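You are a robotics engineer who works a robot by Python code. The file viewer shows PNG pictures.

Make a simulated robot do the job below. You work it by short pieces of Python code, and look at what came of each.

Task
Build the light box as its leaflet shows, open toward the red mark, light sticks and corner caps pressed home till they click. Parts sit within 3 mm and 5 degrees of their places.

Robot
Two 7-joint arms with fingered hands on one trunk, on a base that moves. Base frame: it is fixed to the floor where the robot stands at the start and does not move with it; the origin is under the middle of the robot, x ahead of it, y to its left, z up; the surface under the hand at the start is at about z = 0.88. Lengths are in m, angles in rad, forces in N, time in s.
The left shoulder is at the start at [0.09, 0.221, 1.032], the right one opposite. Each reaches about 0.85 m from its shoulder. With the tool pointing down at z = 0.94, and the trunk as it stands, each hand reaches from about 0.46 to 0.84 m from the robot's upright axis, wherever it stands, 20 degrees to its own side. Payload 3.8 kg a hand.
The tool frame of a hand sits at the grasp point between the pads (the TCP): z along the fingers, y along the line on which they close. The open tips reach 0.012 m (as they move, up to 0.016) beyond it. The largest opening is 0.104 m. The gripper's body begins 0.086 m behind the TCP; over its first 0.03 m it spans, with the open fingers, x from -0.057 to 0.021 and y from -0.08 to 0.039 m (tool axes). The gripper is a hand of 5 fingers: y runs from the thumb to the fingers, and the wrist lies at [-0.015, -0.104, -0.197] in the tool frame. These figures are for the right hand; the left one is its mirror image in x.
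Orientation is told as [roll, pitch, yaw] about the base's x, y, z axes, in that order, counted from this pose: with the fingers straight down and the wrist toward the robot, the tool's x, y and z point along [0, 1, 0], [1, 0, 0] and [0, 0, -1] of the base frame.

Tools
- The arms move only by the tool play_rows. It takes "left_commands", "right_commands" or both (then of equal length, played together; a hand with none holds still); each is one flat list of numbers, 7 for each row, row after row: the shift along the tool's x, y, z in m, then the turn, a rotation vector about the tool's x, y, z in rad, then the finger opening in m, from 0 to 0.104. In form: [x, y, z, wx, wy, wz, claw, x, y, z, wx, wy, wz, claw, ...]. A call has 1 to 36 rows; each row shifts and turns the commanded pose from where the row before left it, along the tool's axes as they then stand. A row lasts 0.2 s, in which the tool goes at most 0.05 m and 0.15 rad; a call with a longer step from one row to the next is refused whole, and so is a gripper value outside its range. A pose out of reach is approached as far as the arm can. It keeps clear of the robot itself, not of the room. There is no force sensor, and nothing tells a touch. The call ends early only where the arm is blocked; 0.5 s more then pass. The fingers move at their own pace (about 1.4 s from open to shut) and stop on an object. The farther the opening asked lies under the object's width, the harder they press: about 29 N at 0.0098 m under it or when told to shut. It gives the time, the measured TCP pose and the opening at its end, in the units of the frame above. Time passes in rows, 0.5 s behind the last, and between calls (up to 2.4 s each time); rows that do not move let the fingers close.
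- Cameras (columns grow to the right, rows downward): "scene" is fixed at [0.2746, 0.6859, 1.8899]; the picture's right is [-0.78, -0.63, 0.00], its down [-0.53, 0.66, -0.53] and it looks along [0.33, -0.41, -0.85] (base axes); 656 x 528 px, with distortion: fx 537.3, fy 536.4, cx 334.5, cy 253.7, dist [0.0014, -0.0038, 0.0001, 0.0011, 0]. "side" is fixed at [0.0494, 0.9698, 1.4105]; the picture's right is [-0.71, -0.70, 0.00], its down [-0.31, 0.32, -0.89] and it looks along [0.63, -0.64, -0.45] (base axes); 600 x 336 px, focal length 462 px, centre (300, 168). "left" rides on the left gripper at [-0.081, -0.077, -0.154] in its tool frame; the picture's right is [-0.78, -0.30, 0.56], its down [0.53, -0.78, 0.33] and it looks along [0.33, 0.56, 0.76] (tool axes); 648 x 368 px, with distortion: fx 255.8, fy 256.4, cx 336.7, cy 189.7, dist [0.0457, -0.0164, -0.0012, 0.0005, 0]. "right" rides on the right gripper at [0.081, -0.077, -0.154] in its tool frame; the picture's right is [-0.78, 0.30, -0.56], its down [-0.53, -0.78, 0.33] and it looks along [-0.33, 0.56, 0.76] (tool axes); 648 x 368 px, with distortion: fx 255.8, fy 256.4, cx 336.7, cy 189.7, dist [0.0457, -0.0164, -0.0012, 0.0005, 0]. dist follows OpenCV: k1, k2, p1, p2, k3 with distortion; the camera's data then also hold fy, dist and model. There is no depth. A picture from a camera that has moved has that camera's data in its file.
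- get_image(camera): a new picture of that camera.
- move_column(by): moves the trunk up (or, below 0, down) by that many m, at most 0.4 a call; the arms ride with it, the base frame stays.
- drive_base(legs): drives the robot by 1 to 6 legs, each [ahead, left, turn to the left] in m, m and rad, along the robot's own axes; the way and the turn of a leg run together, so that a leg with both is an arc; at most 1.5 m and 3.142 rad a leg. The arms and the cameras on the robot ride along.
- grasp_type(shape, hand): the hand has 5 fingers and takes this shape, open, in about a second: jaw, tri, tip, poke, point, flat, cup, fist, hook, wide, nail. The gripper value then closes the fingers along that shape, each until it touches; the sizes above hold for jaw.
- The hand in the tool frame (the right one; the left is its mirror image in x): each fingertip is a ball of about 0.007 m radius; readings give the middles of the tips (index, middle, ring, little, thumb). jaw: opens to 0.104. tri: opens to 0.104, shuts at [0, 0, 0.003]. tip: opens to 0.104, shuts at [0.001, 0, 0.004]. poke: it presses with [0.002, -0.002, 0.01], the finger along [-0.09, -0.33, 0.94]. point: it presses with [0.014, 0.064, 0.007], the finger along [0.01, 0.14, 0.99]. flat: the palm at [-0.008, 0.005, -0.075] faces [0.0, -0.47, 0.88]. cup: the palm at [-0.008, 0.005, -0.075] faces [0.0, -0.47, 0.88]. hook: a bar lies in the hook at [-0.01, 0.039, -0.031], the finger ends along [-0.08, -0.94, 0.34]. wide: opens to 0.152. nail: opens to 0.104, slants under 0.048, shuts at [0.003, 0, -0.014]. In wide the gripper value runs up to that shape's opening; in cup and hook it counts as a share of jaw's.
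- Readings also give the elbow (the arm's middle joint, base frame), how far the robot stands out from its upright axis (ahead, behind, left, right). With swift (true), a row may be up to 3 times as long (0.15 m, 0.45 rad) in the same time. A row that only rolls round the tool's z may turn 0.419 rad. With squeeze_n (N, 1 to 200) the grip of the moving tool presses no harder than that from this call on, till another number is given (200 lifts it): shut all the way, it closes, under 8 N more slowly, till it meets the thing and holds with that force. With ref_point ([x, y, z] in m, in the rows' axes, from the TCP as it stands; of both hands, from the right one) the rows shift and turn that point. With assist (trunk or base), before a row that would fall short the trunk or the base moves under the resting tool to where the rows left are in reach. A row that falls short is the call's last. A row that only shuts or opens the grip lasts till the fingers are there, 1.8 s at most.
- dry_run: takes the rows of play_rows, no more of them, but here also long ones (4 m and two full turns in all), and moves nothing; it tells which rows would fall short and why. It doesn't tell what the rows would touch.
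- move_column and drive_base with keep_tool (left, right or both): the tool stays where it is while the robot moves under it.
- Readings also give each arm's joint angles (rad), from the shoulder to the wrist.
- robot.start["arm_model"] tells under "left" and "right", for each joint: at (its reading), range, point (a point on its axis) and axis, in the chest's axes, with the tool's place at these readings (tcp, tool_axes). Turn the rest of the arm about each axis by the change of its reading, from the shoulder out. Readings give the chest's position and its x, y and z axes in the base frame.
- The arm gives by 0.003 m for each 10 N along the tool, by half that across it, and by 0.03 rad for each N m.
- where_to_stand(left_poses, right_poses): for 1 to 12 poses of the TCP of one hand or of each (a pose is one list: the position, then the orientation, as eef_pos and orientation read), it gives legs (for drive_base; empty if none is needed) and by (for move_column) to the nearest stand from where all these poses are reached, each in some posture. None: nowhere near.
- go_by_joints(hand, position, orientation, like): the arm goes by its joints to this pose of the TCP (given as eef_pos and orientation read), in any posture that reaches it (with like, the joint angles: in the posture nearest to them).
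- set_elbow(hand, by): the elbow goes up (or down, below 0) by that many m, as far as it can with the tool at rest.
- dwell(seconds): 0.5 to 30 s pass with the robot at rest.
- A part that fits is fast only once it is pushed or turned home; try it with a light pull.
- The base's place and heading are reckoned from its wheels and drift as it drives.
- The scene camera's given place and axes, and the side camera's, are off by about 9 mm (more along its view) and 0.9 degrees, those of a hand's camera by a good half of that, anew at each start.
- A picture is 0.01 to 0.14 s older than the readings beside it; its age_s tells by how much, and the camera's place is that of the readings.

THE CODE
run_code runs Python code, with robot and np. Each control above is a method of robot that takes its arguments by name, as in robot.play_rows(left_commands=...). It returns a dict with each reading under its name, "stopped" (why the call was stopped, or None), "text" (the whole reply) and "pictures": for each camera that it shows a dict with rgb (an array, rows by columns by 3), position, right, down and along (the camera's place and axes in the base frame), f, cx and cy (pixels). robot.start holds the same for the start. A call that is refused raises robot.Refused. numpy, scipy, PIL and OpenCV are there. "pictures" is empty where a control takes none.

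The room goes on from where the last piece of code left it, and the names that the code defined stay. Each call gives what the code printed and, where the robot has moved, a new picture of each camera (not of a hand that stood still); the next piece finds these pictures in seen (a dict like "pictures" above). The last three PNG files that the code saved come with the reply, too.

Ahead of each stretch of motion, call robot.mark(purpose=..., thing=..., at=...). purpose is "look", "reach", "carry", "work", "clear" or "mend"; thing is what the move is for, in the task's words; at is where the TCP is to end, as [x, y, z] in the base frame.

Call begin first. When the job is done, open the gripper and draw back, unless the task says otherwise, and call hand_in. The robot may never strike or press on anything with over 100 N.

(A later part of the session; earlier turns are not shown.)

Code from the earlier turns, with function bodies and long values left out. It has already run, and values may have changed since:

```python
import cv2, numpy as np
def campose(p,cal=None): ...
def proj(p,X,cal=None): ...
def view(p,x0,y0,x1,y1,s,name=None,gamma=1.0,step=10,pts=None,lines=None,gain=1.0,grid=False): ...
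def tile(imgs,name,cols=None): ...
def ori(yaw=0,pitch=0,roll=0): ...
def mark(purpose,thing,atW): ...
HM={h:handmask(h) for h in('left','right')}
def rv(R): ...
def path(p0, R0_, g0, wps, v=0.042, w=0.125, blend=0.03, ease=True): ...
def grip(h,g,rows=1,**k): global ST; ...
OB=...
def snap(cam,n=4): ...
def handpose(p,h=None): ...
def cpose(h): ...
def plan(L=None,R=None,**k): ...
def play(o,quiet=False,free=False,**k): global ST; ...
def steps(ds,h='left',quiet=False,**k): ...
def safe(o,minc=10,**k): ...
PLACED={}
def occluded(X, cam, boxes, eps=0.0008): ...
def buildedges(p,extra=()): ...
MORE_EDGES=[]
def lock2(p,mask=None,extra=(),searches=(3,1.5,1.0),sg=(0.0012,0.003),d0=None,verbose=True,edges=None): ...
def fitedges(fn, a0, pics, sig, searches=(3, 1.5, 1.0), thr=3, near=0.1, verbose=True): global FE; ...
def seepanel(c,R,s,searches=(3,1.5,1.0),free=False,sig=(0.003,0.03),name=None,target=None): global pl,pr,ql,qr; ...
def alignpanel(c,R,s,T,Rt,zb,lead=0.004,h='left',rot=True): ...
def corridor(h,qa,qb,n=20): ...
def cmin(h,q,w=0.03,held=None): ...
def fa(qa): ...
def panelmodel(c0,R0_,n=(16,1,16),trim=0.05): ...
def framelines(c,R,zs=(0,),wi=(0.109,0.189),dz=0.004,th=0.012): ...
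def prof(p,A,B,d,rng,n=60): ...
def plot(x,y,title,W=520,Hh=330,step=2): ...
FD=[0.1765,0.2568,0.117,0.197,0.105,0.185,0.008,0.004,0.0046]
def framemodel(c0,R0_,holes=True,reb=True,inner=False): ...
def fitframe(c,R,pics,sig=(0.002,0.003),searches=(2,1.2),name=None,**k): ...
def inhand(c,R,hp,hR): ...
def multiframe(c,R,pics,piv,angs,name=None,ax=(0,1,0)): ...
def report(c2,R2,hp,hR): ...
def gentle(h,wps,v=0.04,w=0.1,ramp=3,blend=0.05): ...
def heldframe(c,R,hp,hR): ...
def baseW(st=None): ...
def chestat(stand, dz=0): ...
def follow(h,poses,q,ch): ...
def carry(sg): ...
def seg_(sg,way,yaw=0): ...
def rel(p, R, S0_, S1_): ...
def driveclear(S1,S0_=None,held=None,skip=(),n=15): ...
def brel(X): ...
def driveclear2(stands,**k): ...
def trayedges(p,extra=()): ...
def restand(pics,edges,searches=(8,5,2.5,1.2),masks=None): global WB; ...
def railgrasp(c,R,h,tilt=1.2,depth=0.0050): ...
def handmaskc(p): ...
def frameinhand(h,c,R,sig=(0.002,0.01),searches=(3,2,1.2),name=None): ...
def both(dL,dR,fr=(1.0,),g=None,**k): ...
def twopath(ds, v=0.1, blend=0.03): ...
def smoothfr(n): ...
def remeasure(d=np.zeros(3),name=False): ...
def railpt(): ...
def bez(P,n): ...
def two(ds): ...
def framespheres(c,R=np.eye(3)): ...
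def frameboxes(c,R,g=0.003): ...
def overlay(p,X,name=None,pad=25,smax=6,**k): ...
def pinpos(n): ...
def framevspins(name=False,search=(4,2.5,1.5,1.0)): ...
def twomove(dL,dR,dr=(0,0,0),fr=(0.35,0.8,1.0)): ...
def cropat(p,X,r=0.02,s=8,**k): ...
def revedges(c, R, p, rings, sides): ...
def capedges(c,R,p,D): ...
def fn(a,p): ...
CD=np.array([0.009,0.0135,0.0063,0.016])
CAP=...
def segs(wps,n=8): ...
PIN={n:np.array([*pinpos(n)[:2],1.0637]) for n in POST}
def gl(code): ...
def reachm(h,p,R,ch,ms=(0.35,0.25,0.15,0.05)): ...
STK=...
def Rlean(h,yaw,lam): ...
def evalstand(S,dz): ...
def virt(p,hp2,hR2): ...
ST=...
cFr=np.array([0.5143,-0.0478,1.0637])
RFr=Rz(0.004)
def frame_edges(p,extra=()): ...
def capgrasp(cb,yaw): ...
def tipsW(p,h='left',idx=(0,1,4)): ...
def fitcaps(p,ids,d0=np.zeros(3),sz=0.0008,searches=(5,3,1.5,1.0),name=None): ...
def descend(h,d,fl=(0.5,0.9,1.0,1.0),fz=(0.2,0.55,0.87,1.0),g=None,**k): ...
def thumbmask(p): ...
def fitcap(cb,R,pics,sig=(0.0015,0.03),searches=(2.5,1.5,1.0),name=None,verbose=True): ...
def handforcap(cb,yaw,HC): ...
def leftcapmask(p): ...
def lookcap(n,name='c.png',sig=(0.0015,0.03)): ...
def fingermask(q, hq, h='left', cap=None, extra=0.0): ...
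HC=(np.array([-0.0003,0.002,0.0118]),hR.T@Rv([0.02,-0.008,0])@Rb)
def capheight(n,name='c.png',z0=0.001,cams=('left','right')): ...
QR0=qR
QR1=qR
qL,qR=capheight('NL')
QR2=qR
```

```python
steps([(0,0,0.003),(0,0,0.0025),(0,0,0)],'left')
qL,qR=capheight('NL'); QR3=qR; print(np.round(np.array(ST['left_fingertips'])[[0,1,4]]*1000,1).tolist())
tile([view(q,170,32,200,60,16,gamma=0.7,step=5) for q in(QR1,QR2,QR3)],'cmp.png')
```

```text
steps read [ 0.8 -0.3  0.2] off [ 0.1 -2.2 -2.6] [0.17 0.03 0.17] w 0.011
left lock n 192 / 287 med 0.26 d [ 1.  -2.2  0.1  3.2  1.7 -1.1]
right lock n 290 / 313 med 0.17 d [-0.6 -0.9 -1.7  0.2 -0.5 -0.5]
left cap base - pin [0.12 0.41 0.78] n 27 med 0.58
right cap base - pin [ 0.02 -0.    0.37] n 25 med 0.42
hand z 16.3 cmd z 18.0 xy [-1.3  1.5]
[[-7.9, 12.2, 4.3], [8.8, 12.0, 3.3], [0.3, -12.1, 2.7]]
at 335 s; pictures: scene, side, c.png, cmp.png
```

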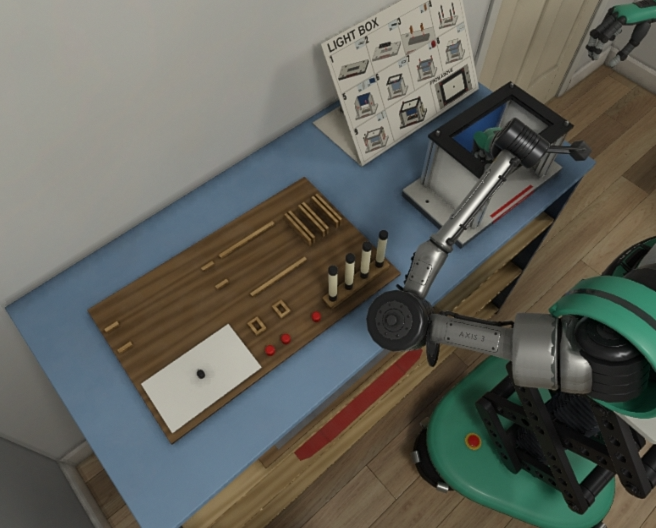

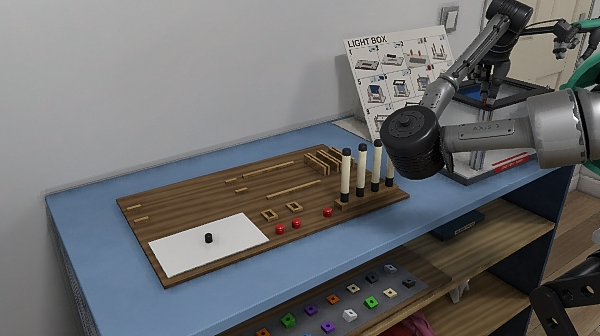

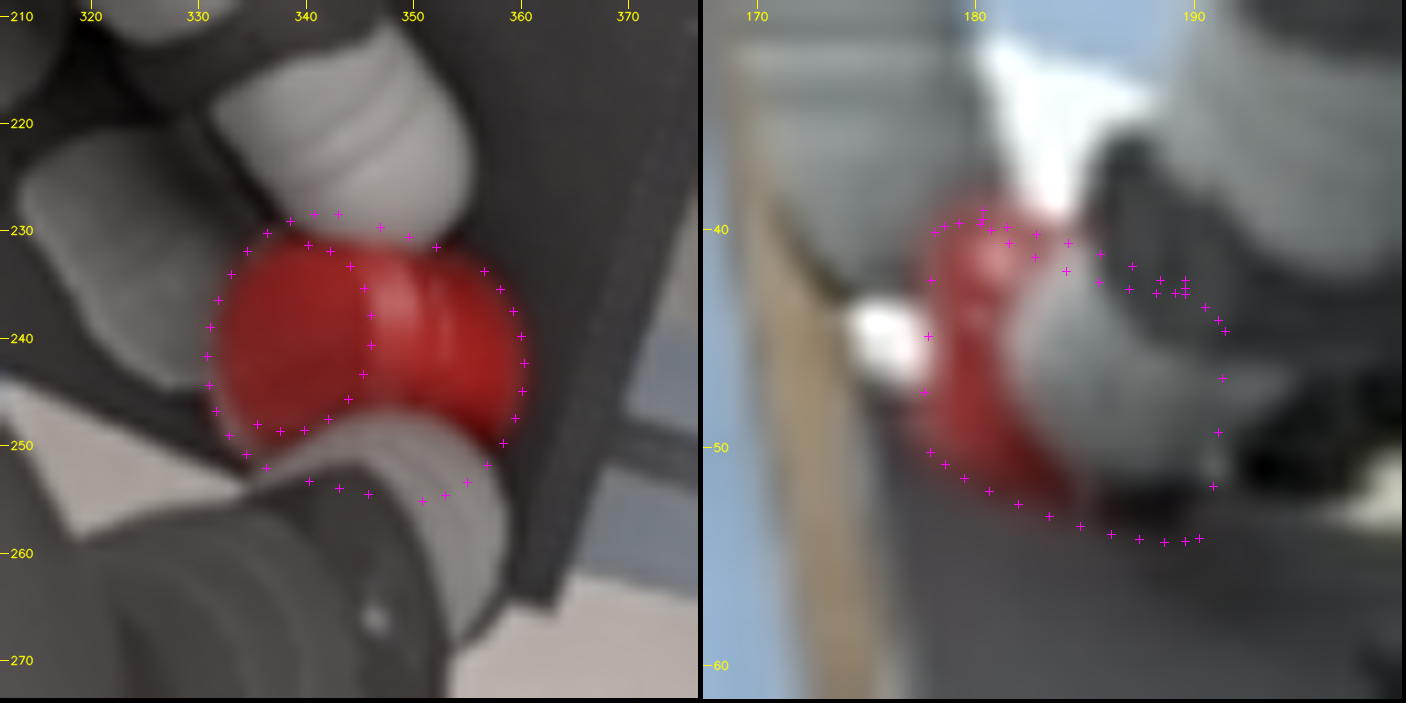

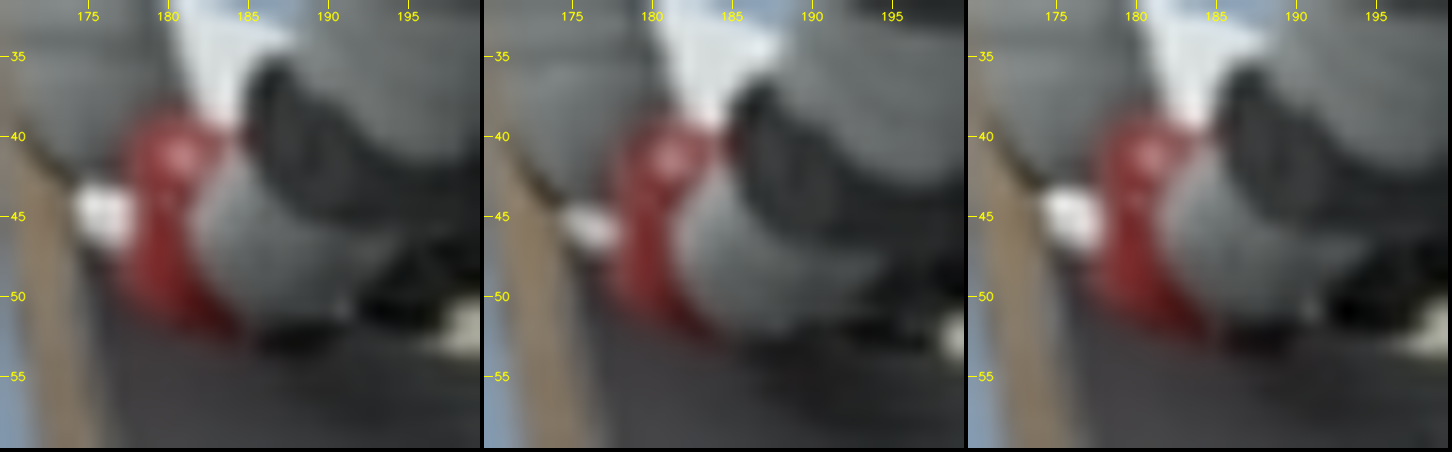

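```python
steps([(0,0,0.0016),(0,0,0)],'left')
qL,qR=capheight('NL'); QR4=qR; print(np.round(np.array(ST['left_fingertips'])[[0,1,4]]*1000,1).tolist())
tile([view(q,168,32,202,75,14,gamma=0.7,step=5) for q in(QR2,QR3,QR4)],'cmp.png')
```

```text
steps read [0.1 0.3 0.6] off [ 0.3 -1.9 -3.6] [0.17 0.03 0.17] w 0.0108
left lock n 192 / 287 med 0.25 d [ 0.5 -1.7 -0.   4.5  2.   0.3]
right lock n 289 / 313 med 0.20 d [-0.5 -0.6 -1.6 -1.  -0.4 -0.3]
left cap base - pin [0.12 0.58 1.07] n 29 med 0.53
right cap base - pin [0.04 0.01 0.93] n 27 med 0.38
hand z 17.1 cmd z 19.6 xy [-1.3  1.6]
[[-7.9, 12.2, 4.3], [8.8, 12.0, 3.3], [0.0, -13.3, 2.1]]
at 336 s; pictures: scene, side, c.png, cmp.png
```

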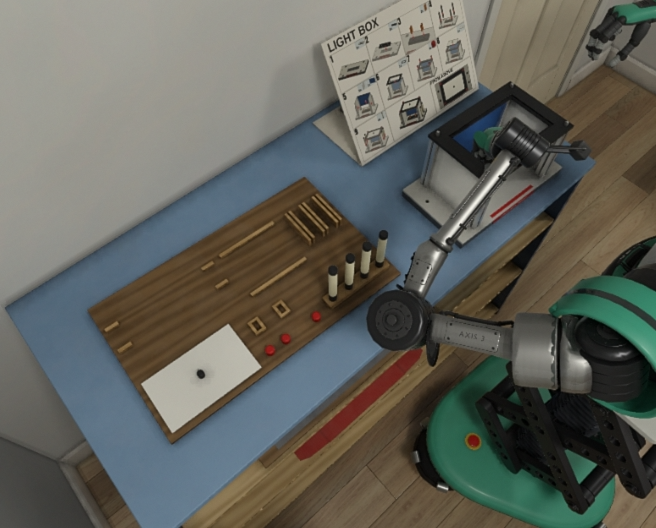

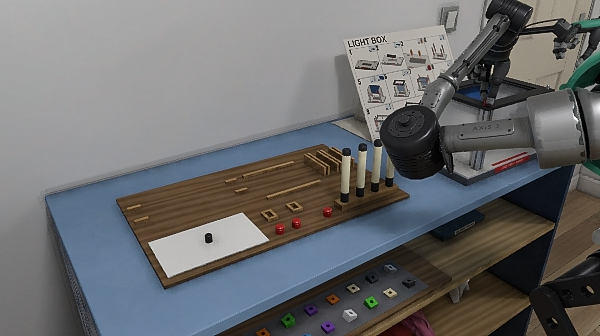

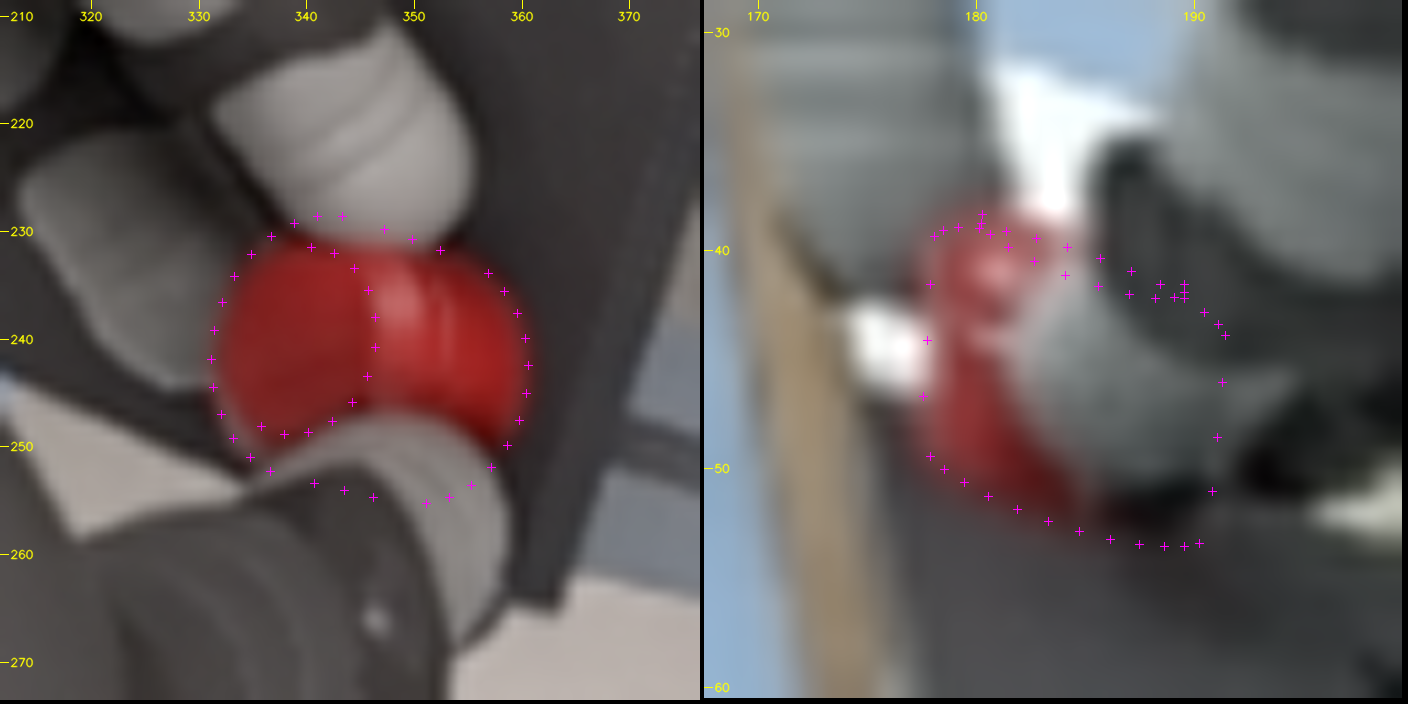

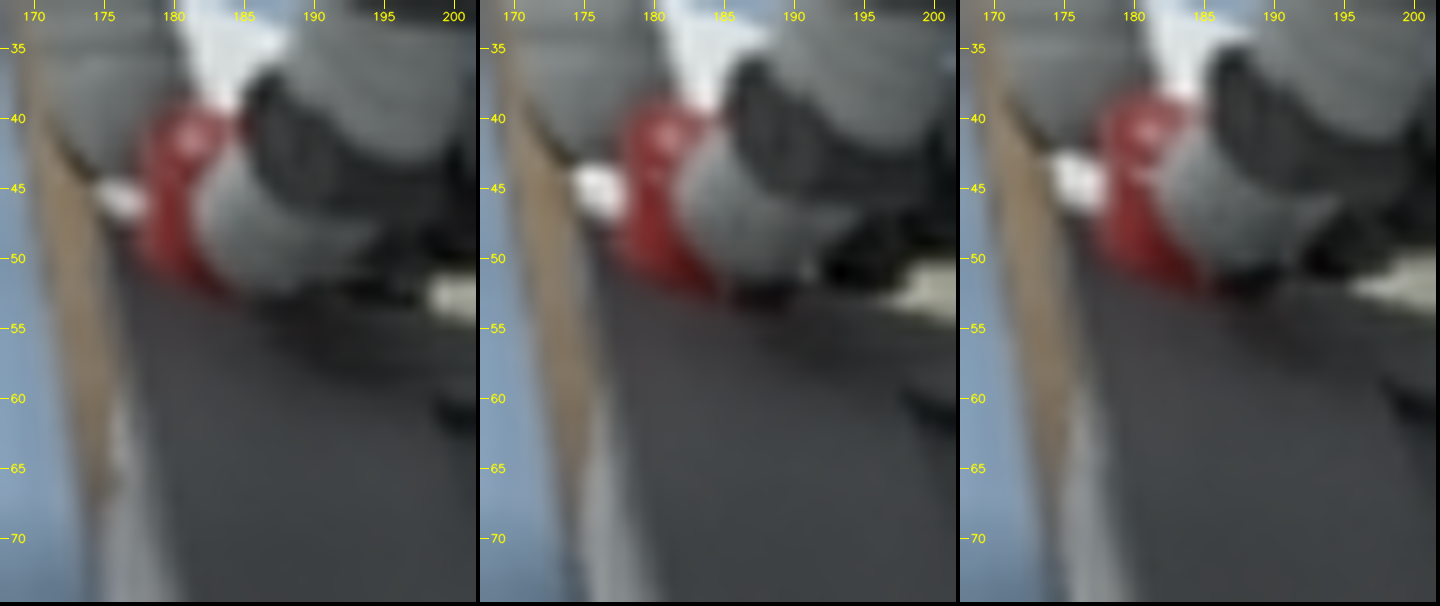

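```python
steps([(0,0,-0.003),(0,0,-0.002)],'left')
for i in CAP: CAP[i]=CAP[i]+[-0.0005,0.003,0]
for i in STK: STK[i]=STK[i]+[-0.0005,0.002,0]
def capplaced(n):
    c=PIN[n]; OB['cap'+n]=(c[0]-0.0095,c[0]+0.0095,c[1]-0.0095,c[1]+0.0095,c[2],c[2]+0.0165); PLACED['cap'+n]=(c+[0,0,0.008],np.eye(3),np.array([0.018,0.018,0.016]))
capplaced('NL')
def capgrasp(cb,yaw):
    R=ori(yaw); return cb+[0,0,0.0162]-R@[0,0.0018,0],R
def releaseandreach(i,yaw,frm):
    pc_,Rc_=cpose('left'); pg,Rg=capgrasp(CAP[i],yaw)
    o1={'left':[(pc_+[0,0,0.001],Rc_,0.022),(pc_+[0,0,0.002],Rc_,0.028)]}
    w=path(pc_+[0,0,0.002],Rc_,0.028,[(pc_+[0,0,0.045],Rc_,0.03),(np.array([pg[0],min(pg[1],0.50),1.12]),Rg,0.03),(np.array([pg[0],pg[1]+0.004,1.03]),Rg,0.03),(pg+[0,0,0.022],Rg,0.03)],blend=0.04)
    return o1,{'left':w},pg
o1,o2,pg=releaseandreach(2,-20,'NL')
print([np.round(a[0]*1000).tolist() for a in o2['left']])
ok=safe({'left':o2['left'][1:]} if False else o2,5,skip=('caps','capNL','pNL','fr0','fr3'))
```

```text
steps read [ 0.8 -0.  -0.5] off [ 1.1 -1.9  0.9] [ 0.09 -0.06  0.17] w 0.0101
[[438.0, 71.0, 1100.0], [440.0, 93.0, 1119.0], [444.0, 129.0, 1123.0], [449.0, 169.0, 1123.0], [453.0, 209.0, 1122.0], [457.0, 249.0, 1122.0], [462.0, 289.0, 1122.0], [466.0, 329.0, 1121.0], [470.0, 369.0, 1121.0], [475.0, 409.0, 1121.0], [479.0, 449.0, 1120.0], [483.0, 485.0, 1115.0], [485.0, 514.0, 1094.0], [485.0, 536.0, 1061.0], [485.0, 550.0, 1025.0], [485.0, 554.0, 987.0], [485.0, 552.0, 946.0], [485.0, 552.0, 926.0]]
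left n 18 bad [] margin 0.27 end q [ 0.65  1.74 -0.88  1.7   2.03 -0.65 -0.57] elbow [0.08 0.57 1.23] zmin 1.11 clear [(28, 'tray', 10, 17), (34, 'wl', 15, 0), (48, 'tray', 10, 16)]
dry 18 rows: every row is in reach
at 337 s; pictures: scene, side
```

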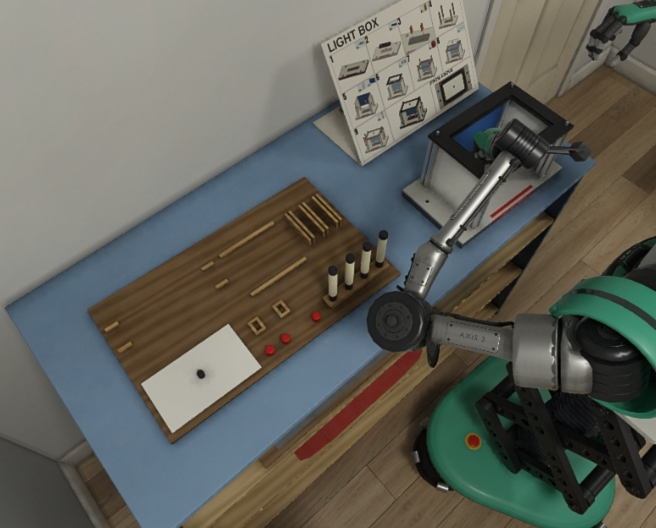

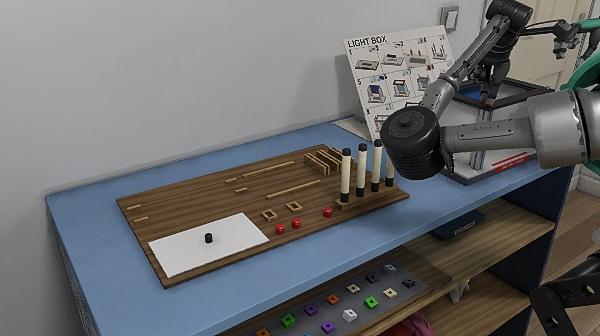

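```python
mark('clear','red corner cap',cpose('left')[0]+[0,0,0.045]); play(o1); print(ST['left_grip_width'])
mark('reach','red corner cap',pg); r=play(o2,free=True); print(r['stopped'])
LEFTCAPS=[0,2,3]
def aimcap(i,yaw,name='l.png'):
    p=snap('left',5); p['mask']=HM['left']|thumbmask(p); hp,hR=handpose(p)
    dC=fitcaps(p,LEFTCAPS,np.zeros(3),sz=0.0002,name=name); pg,Rg=capgrasp(CAP[i]+dC,yaw); d=pg-hp; print('move',np.round(d*1000,1)); return d,dC
d,dC=aimcap(2,-20)
pr_=snap('right',5); qR=lock2(pr_,handmaskc(pr_),searches=(3,2,1.2)); qR['mask']=None
c,R=fitcap(PIN['NL'],np.eye(3),[qR],sig=((0.0003,0.0003,0.003),0.005),searches=(2,1.2),name='r.png'); print(np.round((c-PIN['NL'])*1000,2))
c_,R_=fitframe(cFr,RFr,[qR],sig=(0.001,0.01),holes=False,reb=False,inner=True); print(np.round(c_*1000,1),np.round(np.degrees(rv(R_)),2))
```

```text
left miss mm [-0.2 -2.3 -2.6] deg [0.17 0.03 0.17] w 27.1 q [ 1.22  0.6  -0.86  2.22  1.13 -1.61  0.56] t 338.4
0.0271
left miss mm [-0.3 -1.7  0.5] deg [ 0.08 -0.27 -0.23] w 28.9 q [ 0.69  1.74 -0.92  1.71  2.01 -0.65 -0.56] t 342.6
None
fit [ 0.7 -1.  -0.2] sd [0.1 0.1 0.2] n [68] med [0.21]
move [  0.8   1.2 -22.6]
right lock n 287 / 313 med 0.14 d [-0.5 -0.8 -1.7  0.4 -0.2 -0.2]
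fit [ 439.    67.1 1064.4    1.8   -0.2] sd [0.1 0.3 0.2 4.9 4.9] n [39] med [0.33]
[ 0.14 -0.02  0.66]
fit [ 514.3  -47.7 1063.7   -1.1   -0.7   -3.9  176.5  256.8  117.   197.   105.   185.     8.     4.     4.6] sd [0.2 0.6 0.3 1.3 2.3 2.  0.  0.  0.  0.  0.  0.  0.  0.  0. ] n [140] med [0.12]
[ 514.3  -47.7 1063.7] [-0.06 -0.04  0.01]
at 343 s; pictures: scene, left, side, l.png, r.png
```

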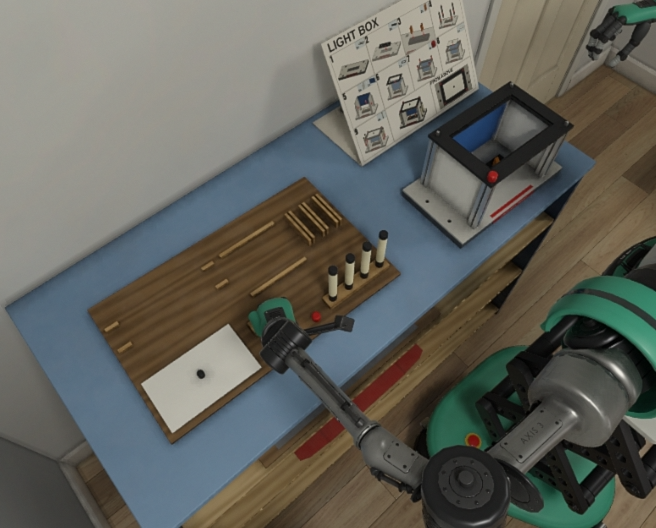

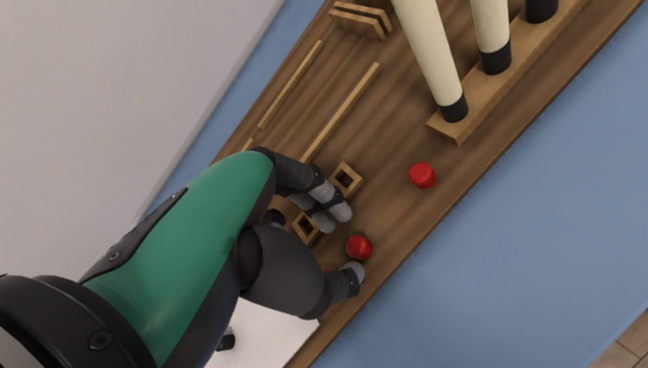

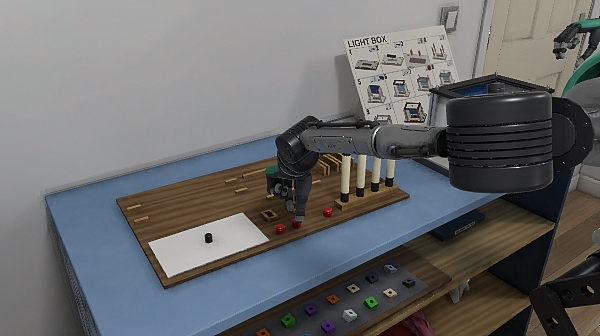

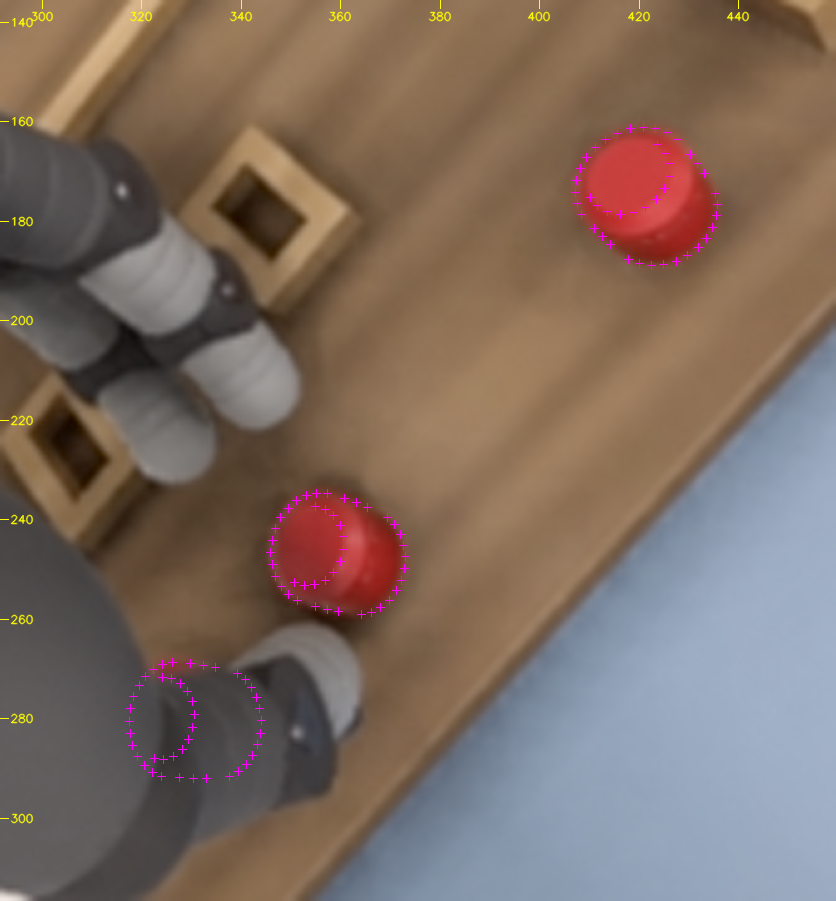

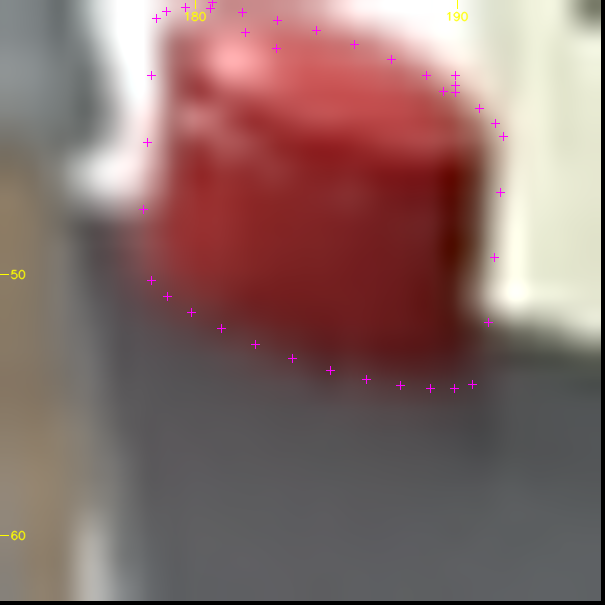

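```python
def pickcap(i,d):
    global HC
    r=descend('left',d); grip('left',0.0,squeeze_n=13)
    p=snap('left',5); p['mask']=thumbmask(p); hp,hR=handpose(p)
    cb,Rb=fitcap(np.r_[(hp+hR@[0,0.002,0])[:2],0.888],np.eye(3),[p],sig=((0.002,0.002,0.0002),0.01),name='l.png')
    HC=(hR.T@(cb-hp),hR.T@Rb); print('cap in tool',np.round(HC[0]*1000,1),np.round(HC[1][:,2],3)); LEFTCAPS.remove(i); return p
PCAP=pickcap(2,d)
def carrycap(n,yaw,zh=0.016):
    ph,Rh=handforcap(PIN[n]+[0,0,zh],yaw,HC); pc_,Rc_=cpose('left')
    o=plan(L=[(np.array([pc_[0],pc_[1]+0.004,1.11]),Rc_,0.0),(np.array([ph[0]*0.7+pc_[0]*0.3,ph[1]+0.10,1.13]),Rh,0.0),(ph+[0,0,0.022],Rh,0.0),(ph,Rh,0.0)],blend=0.06)
    ok=safe(o,8,skip=('caps','tray','table','p'+n),held=[[*HC[0]-[0,0,0.008],0.012]]); return o,ok,ph
o,ok,ph=carrycap('FL',-40)
```

```text
left miss mm [ 0.3 -2.   0.5] deg [ 0.04 -0.26 -0.18] w 28.9 q [ 0.67  1.7  -0.94  1.68  2.01 -0.61 -0.58] t 343.7
grip 0.0098 [[-0.0088, 0.0118, 0.0038], [0.0095, 0.0096, 0.0041], [0.0252, -0.0067, -0.0577], [0.036, -0.0079, -0.0637], [0.0002, -0.014, 0.0029]] None
fit [487.  549.3 888.1   1.8   4.4] sd [0.2 0.1 0.2 7.8 8.1] n [30] med [0.19]
cap in tool [-0.3  1.1 16.8] [ 0.004  0.009 -1.   ]
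left n 19 bad [] margin 0.41 end q [ 1.34  0.41 -0.87  1.64  1.06 -1.51  0.28] elbow [0.35 0.38 1.13] zmin 1.13 clear [(12, 'fr2', 0, 18, 'held'), (22, 'fr2', 30, 18), (28, 'fr2', 0, 17, 'held')]
dry 19 rows: every row is in reach
at 345 s; pictures: scene, left, side, l.png
```

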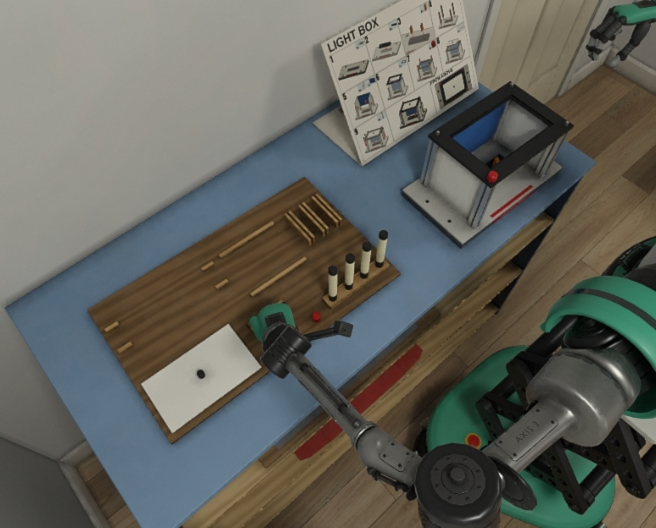

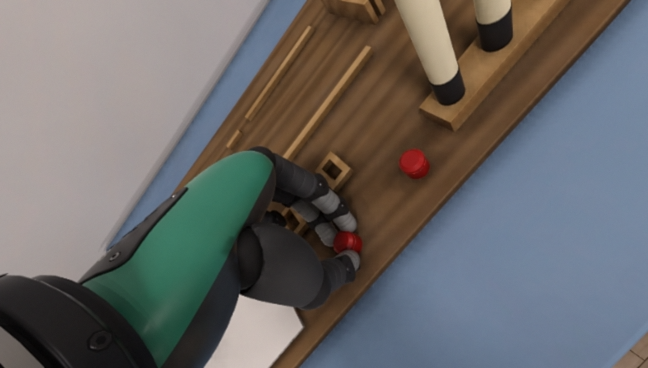

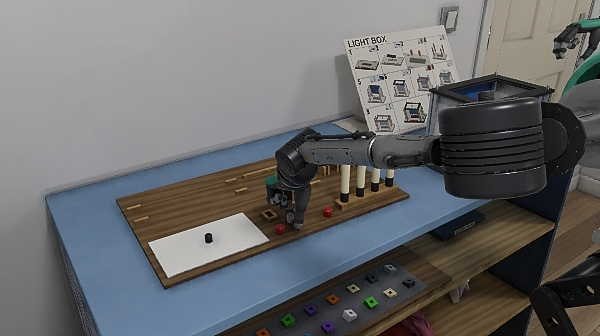

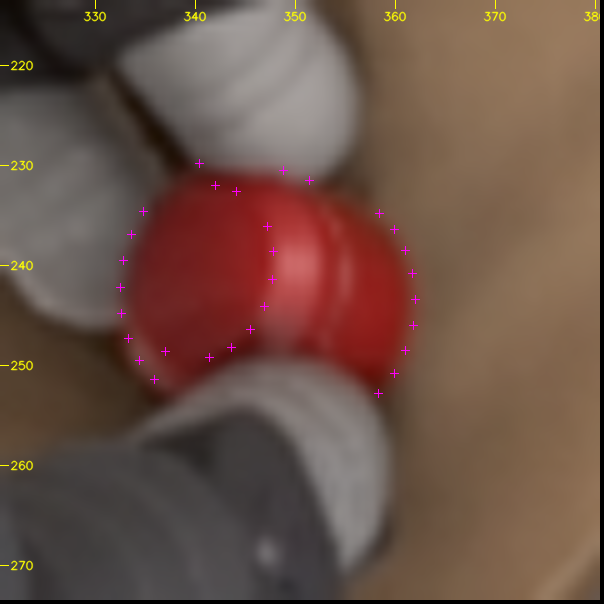

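```python
mark('carry','red corner cap',ph-[0,0,0.016])
steps([(0,0,0.006),(0,0,0.014)],'left')
def capinhand(name='l.png'):
    global HC
    p=snap('left',5); p['mask']=thumbmask(p); hp,hR=handpose(p)
    cb,Rb=fitcap(hp+hR@HC[0],hR@HC[1],[p],sig=((0.0007,0.0007,0.001),0.03),searches=(2,1.2),name=name)
    H2=(hR.T@(cb-hp),hR.T@Rb); print('cap in tool',np.round(H2[0]*1000,1),np.round(H2[1][:,2],3)); return H2
H2=capinhand()
```

```text
steps read [ 0.9  0.1 19.7] off [ 1.1 -1.6  0.4] [ 0.06 -0.21 -0.18] w 0.0103
fit [485.8 550.9 906.7  -2.6  18.1] sd [ 0.4  0.2  0.6 11.2 11.5] n [31] med [0.12]
cap in tool [-0.5  0.6 16.8] [ 0.013  0.025 -1.   ]
at 346 s; pictures: scene, left, side, l.png
```

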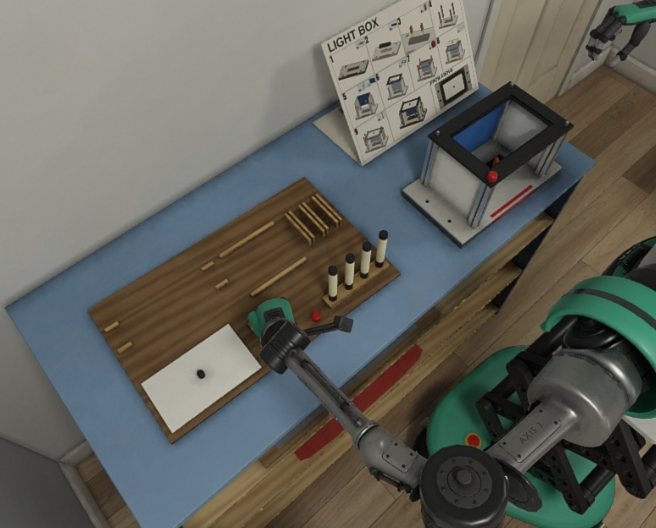

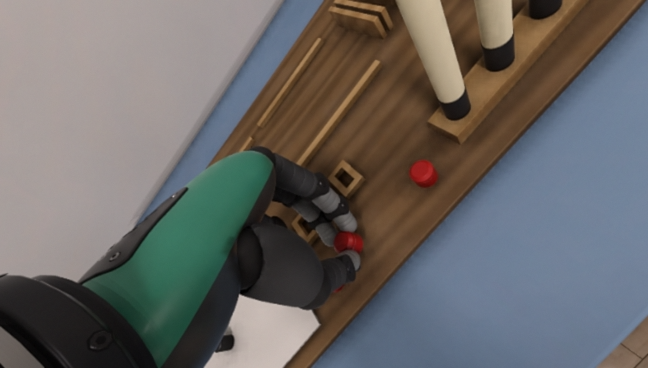

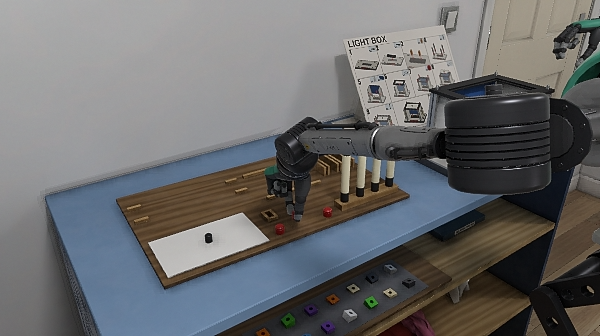

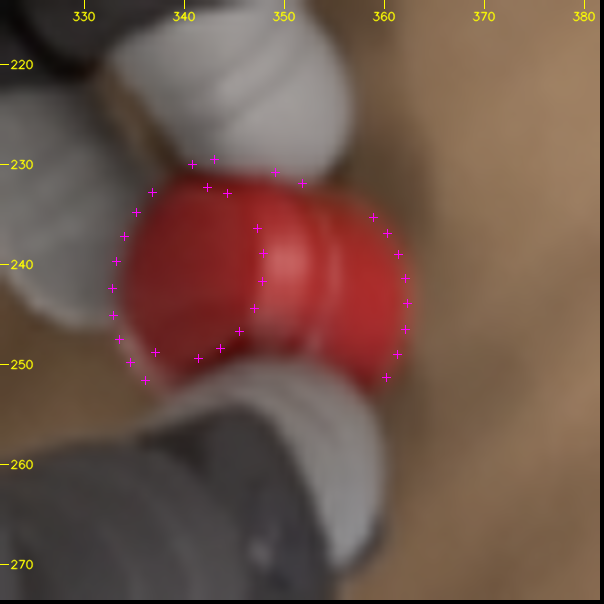

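```python
HC=(H2[0],HC[1]); o,ok,ph=carrycap('FL',-40)
if ok:
    r=play(o,free=True); print(r['stopped'])
    H2=capinhand(); HC=(H2[0],HC[1])
    qL,qR,cb,Rb=lookcap('FL')
```

```text
left n 18 bad [] margin 0.41 end q [ 1.34  0.41 -0.87  1.64  1.06 -1.51  0.28] elbow [0.35 0.37 1.13] zmin 1.12 clear [(12, 'fr2', 0, 17, 'held'), (22, 'fr2', 30, 17), (28, 'fr2', 0, 16, 'held')]
dry 18 rows: every row is in reach
left miss mm [-2.4 -2.   0.8] deg [-0.31  0.17  0.23] w 9.5 q [ 1.34  0.41 -0.87  1.64  1.06 -1.5   0.29] t 350.2
None
fit [ 586.9   66.5 1079.7    9.2  -16.1] sd [ 0.4  0.1  0.6 13.  12.1] n [33] med [0.17]
cap in tool [-0.6  1.2 17.2] [-0.013  0.002 -1.   ]
left lock n 97 / 164 med 0.20 d [ 0.4 -3.8 -1.   4.7  0.3  2.2]
right lock n 286 / 313 med 0.15 d [-0.9 -1.3  0.3  1.5  0.4 -2. ]
cap base - pin (from held pose) [-1.9 -3.4 15. ] tilt [ 0.1 -0.1]
at 350 s; pictures: scene, left, side, l.png, c.png
```

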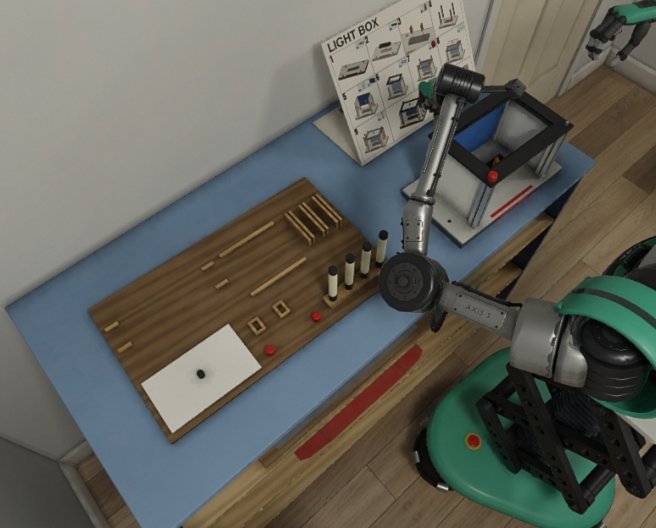

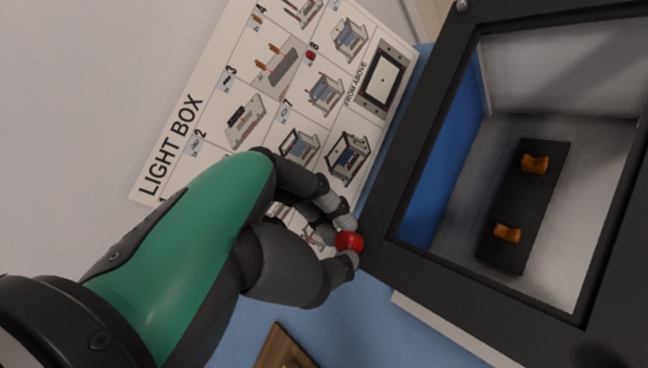

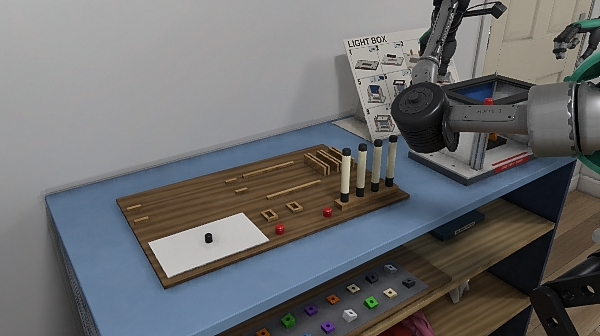

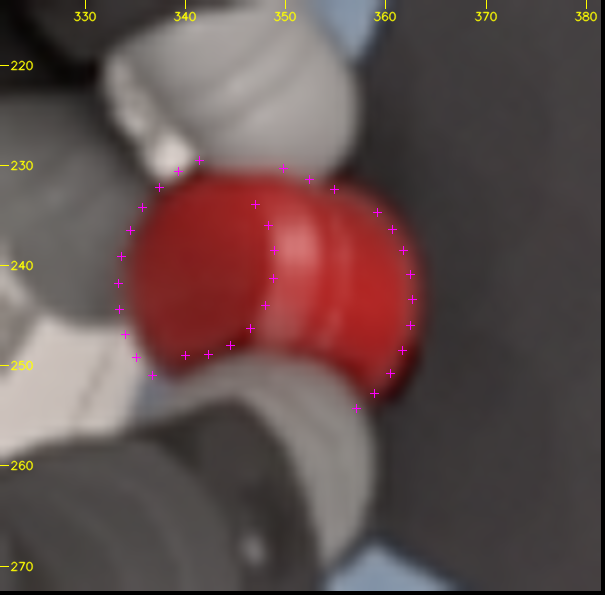

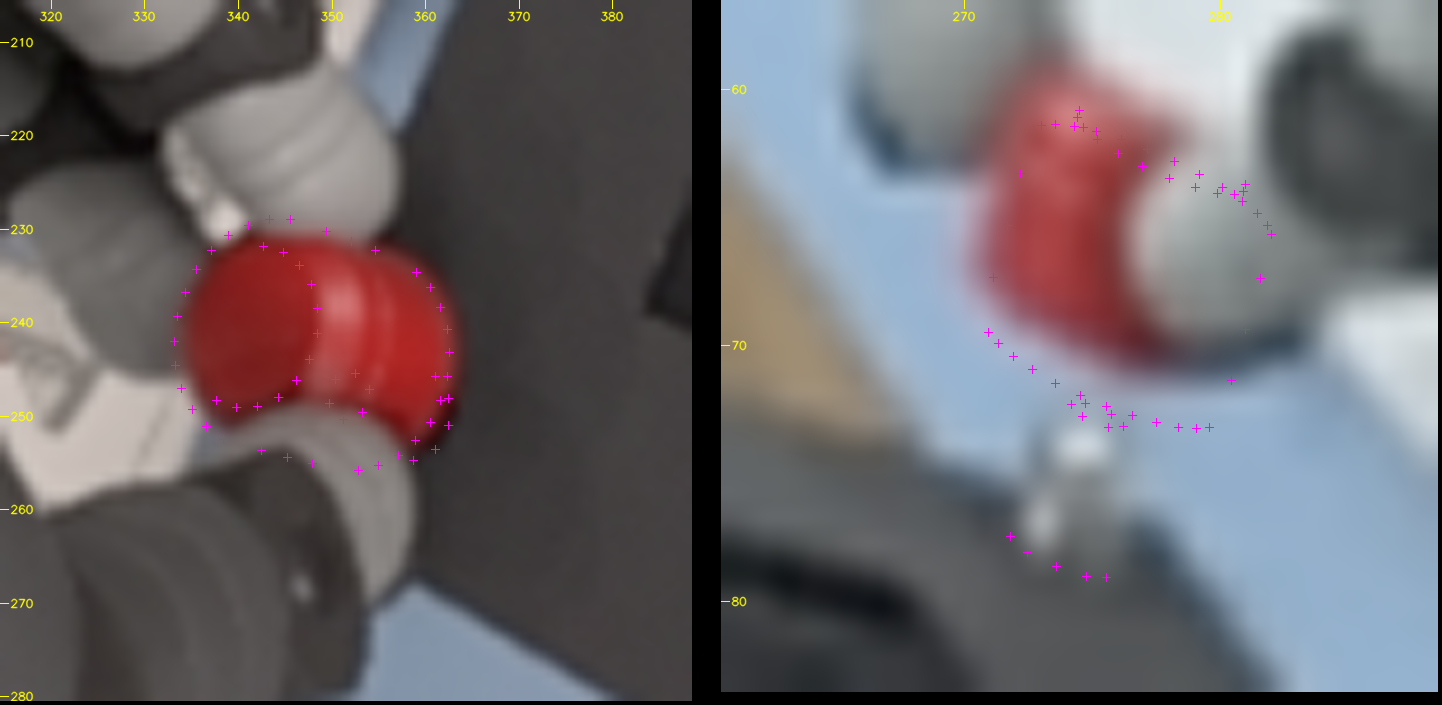

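```python
def jointcap(n,qL,qR,cb,Rb,dzs=(-0.001,0,0.001,0.002,0.003,0.004),name='c.png'):
    qL['mask']=thumbmask(qL); qR['mask']=fingermask(qR,qL,cap=cb+[0,0,0.008]); los=campose(qL)[1]-cb; los/=los[2]; res=[]
    for dz in dzs:
        c3,R3=fitcap(cb+los*dz,Rb,[qL,qR],sig=(0.002,0.012),searches=(1.3,1.0),verbose=False); res.append((FE['score'],dz,c3)); 
    print([(round(s,1),np.round((c-PIN[n])*1000,1).tolist()) for s,dz,c in res])
    c3,R3=fitcap(max(res,key=lambda t:t[0])[2],Rb,[qL,qR],sig=(0.002,0.012),searches=(1.0,),name=name); hp,hR=handpose(qL)
    print('cap-pin',np.round((c3-PIN[n])*1000,1),'tilt',np.round(np.degrees(R3[:2,2]),1),'in tool',np.round((c3-hp)@hR*1000,1)); return c3,R3
c3,R3=jointcap('FL',qL,qR,cb,Rb)
view(qL,330,0,648,368,2.6,'l.png',gamma=0.7,gain=1.3,pts=list(qL['lk']))
```

```text
[(np.float64(31.1), [-1.3, -3.4, 14.0]), (np.float64(31.0), [-1.4, -3.4, 14.1]), (np.float64(32.2), [-3.5, -3.6, 17.5]), (np.float64(32.3), [-3.5, -3.6, 17.6]), (np.float64(32.3), [-3.6, -3.6, 17.7]), (np.float64(30.8), [-3.7, -3.6, 17.8])]
fit [ 585.6   63.6 1081.4   15.7  -10.3] sd [0.1 0.1 0.2 8.9 8.9] n [28, 29] med [0.25, 0.2]
cap-pin [-3.5 -3.6 17.7] tilt [-0.5 -1. ] in tool [-1.8  0.1 14.5]
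at 350 s; pictures: c.png, l.png
```

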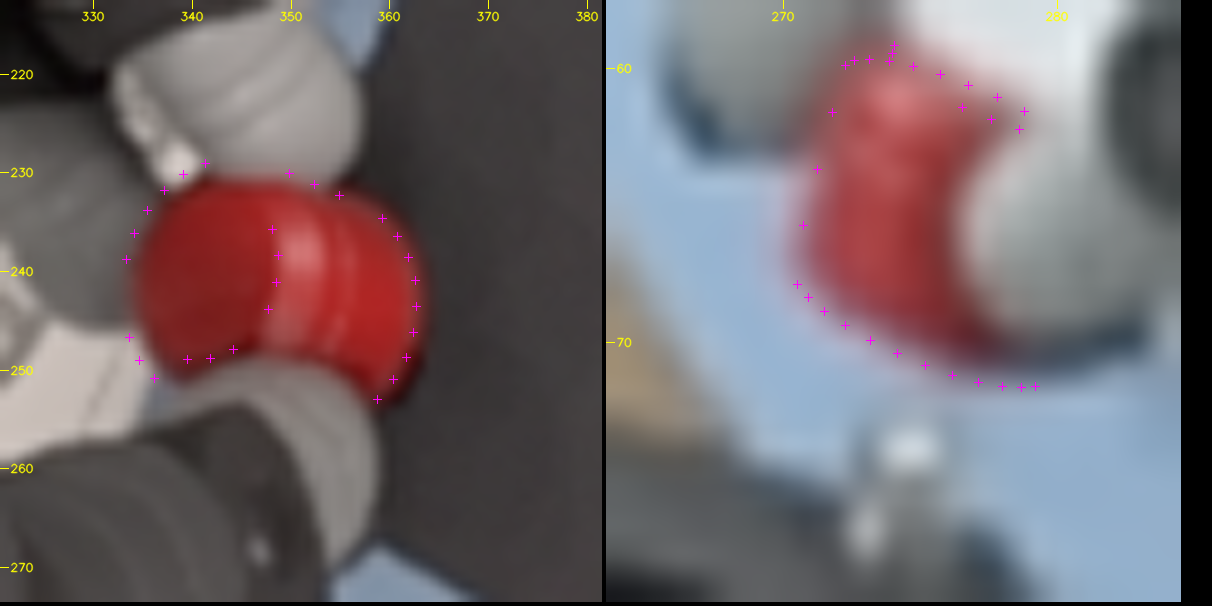

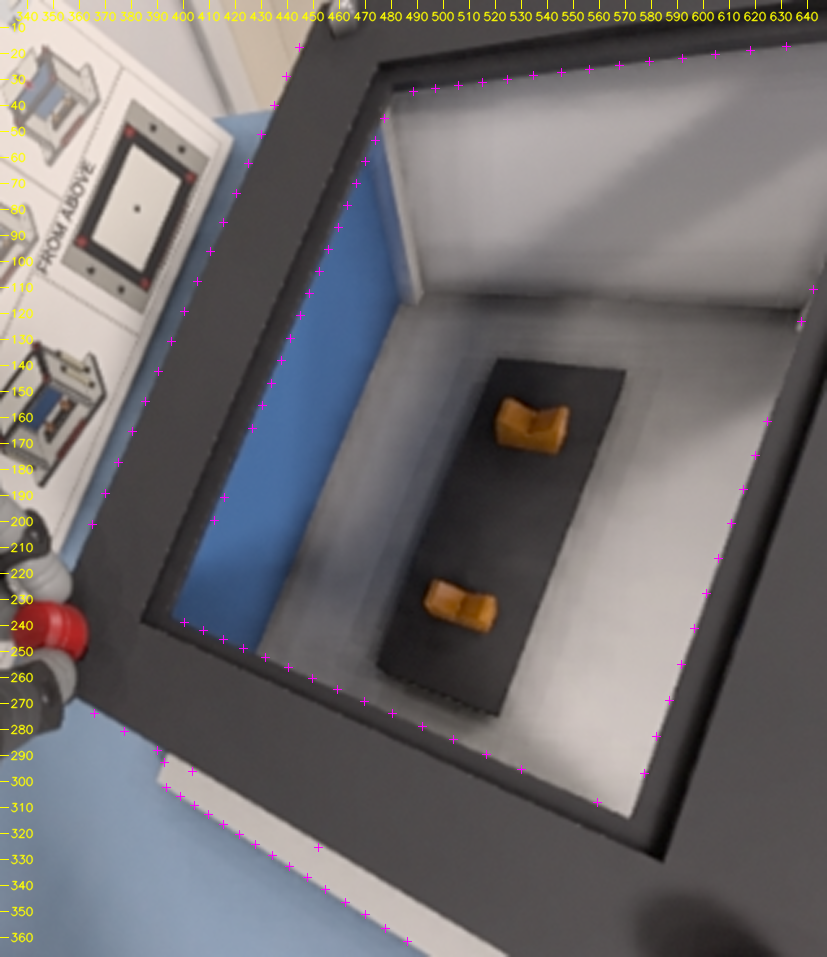

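```python
def frame_edges(p,extra=(),inner=False,reb=True):
    X,T=framemodel(cFr,RFr,holes=False,reb=reb,inner=inner)(np.array([*cFr,0,0,0,*FD]),p)
    B=[(PIN[n]+[0,0,0.009],np.eye(3),np.array([0.022,0.022,0.018])) for n in PIN]+list(extra)
    k=~occluded(X,campose(p)[1],B); return X[k],T[k]
MORE_EDGES[:]=[frame_edges]
pl_=snap('left',6); m=handmaskc(pl_)
qL2=lock2(pl_,m,searches=(3,2,1.2)); qL2['mask']=m
print(np.round((handpose(qL2)[0]-PIN['FL'])*1000,1),np.round((handpose(qL)[0]-PIN['FL'])*1000,1),np.round((handpose(pl_)[0]-PIN['FL'])*1000,1))
fnm=framemodel(cFr,RFr,holes=False,reb=True,inner=True)
a=fitedges(fnm,[*cFr,0,0,0,*FD],[qL2],[1e-6]*6+[1e-6,1e-6,1e-6,1e-6,0.003,0.003,1e-6,1e-6,1e-6],searches=(2.5,1.5))
view(qL2,330,0,648,368,2.8,'l.png',gamma=0.6,gain=1.5,pts=list(qL2['lk'])+list(fnm(a,qL2)[0]))
```

```text
left lock n 102 / 165 med 0.13 d [ 0.1 -2.7 -0.7  1.4  0.7  2.7]
[-2.9 -1.5 32.5] [-2.6 -2.1 32.2] [-2.8  0.7 33.2]
fit [ 514.3  -47.8 1063.7    0.    -0.    -0.   176.5  256.8  117.   197.   106.   186.     8.     4.     4.6] sd [0.  0.  0.  0.  0.  0.  0.  0.  0.  0.  0.1 0.2 0.  0.  0. ] n [154] med [0.16]
at 350 s; pictures: l.png
```

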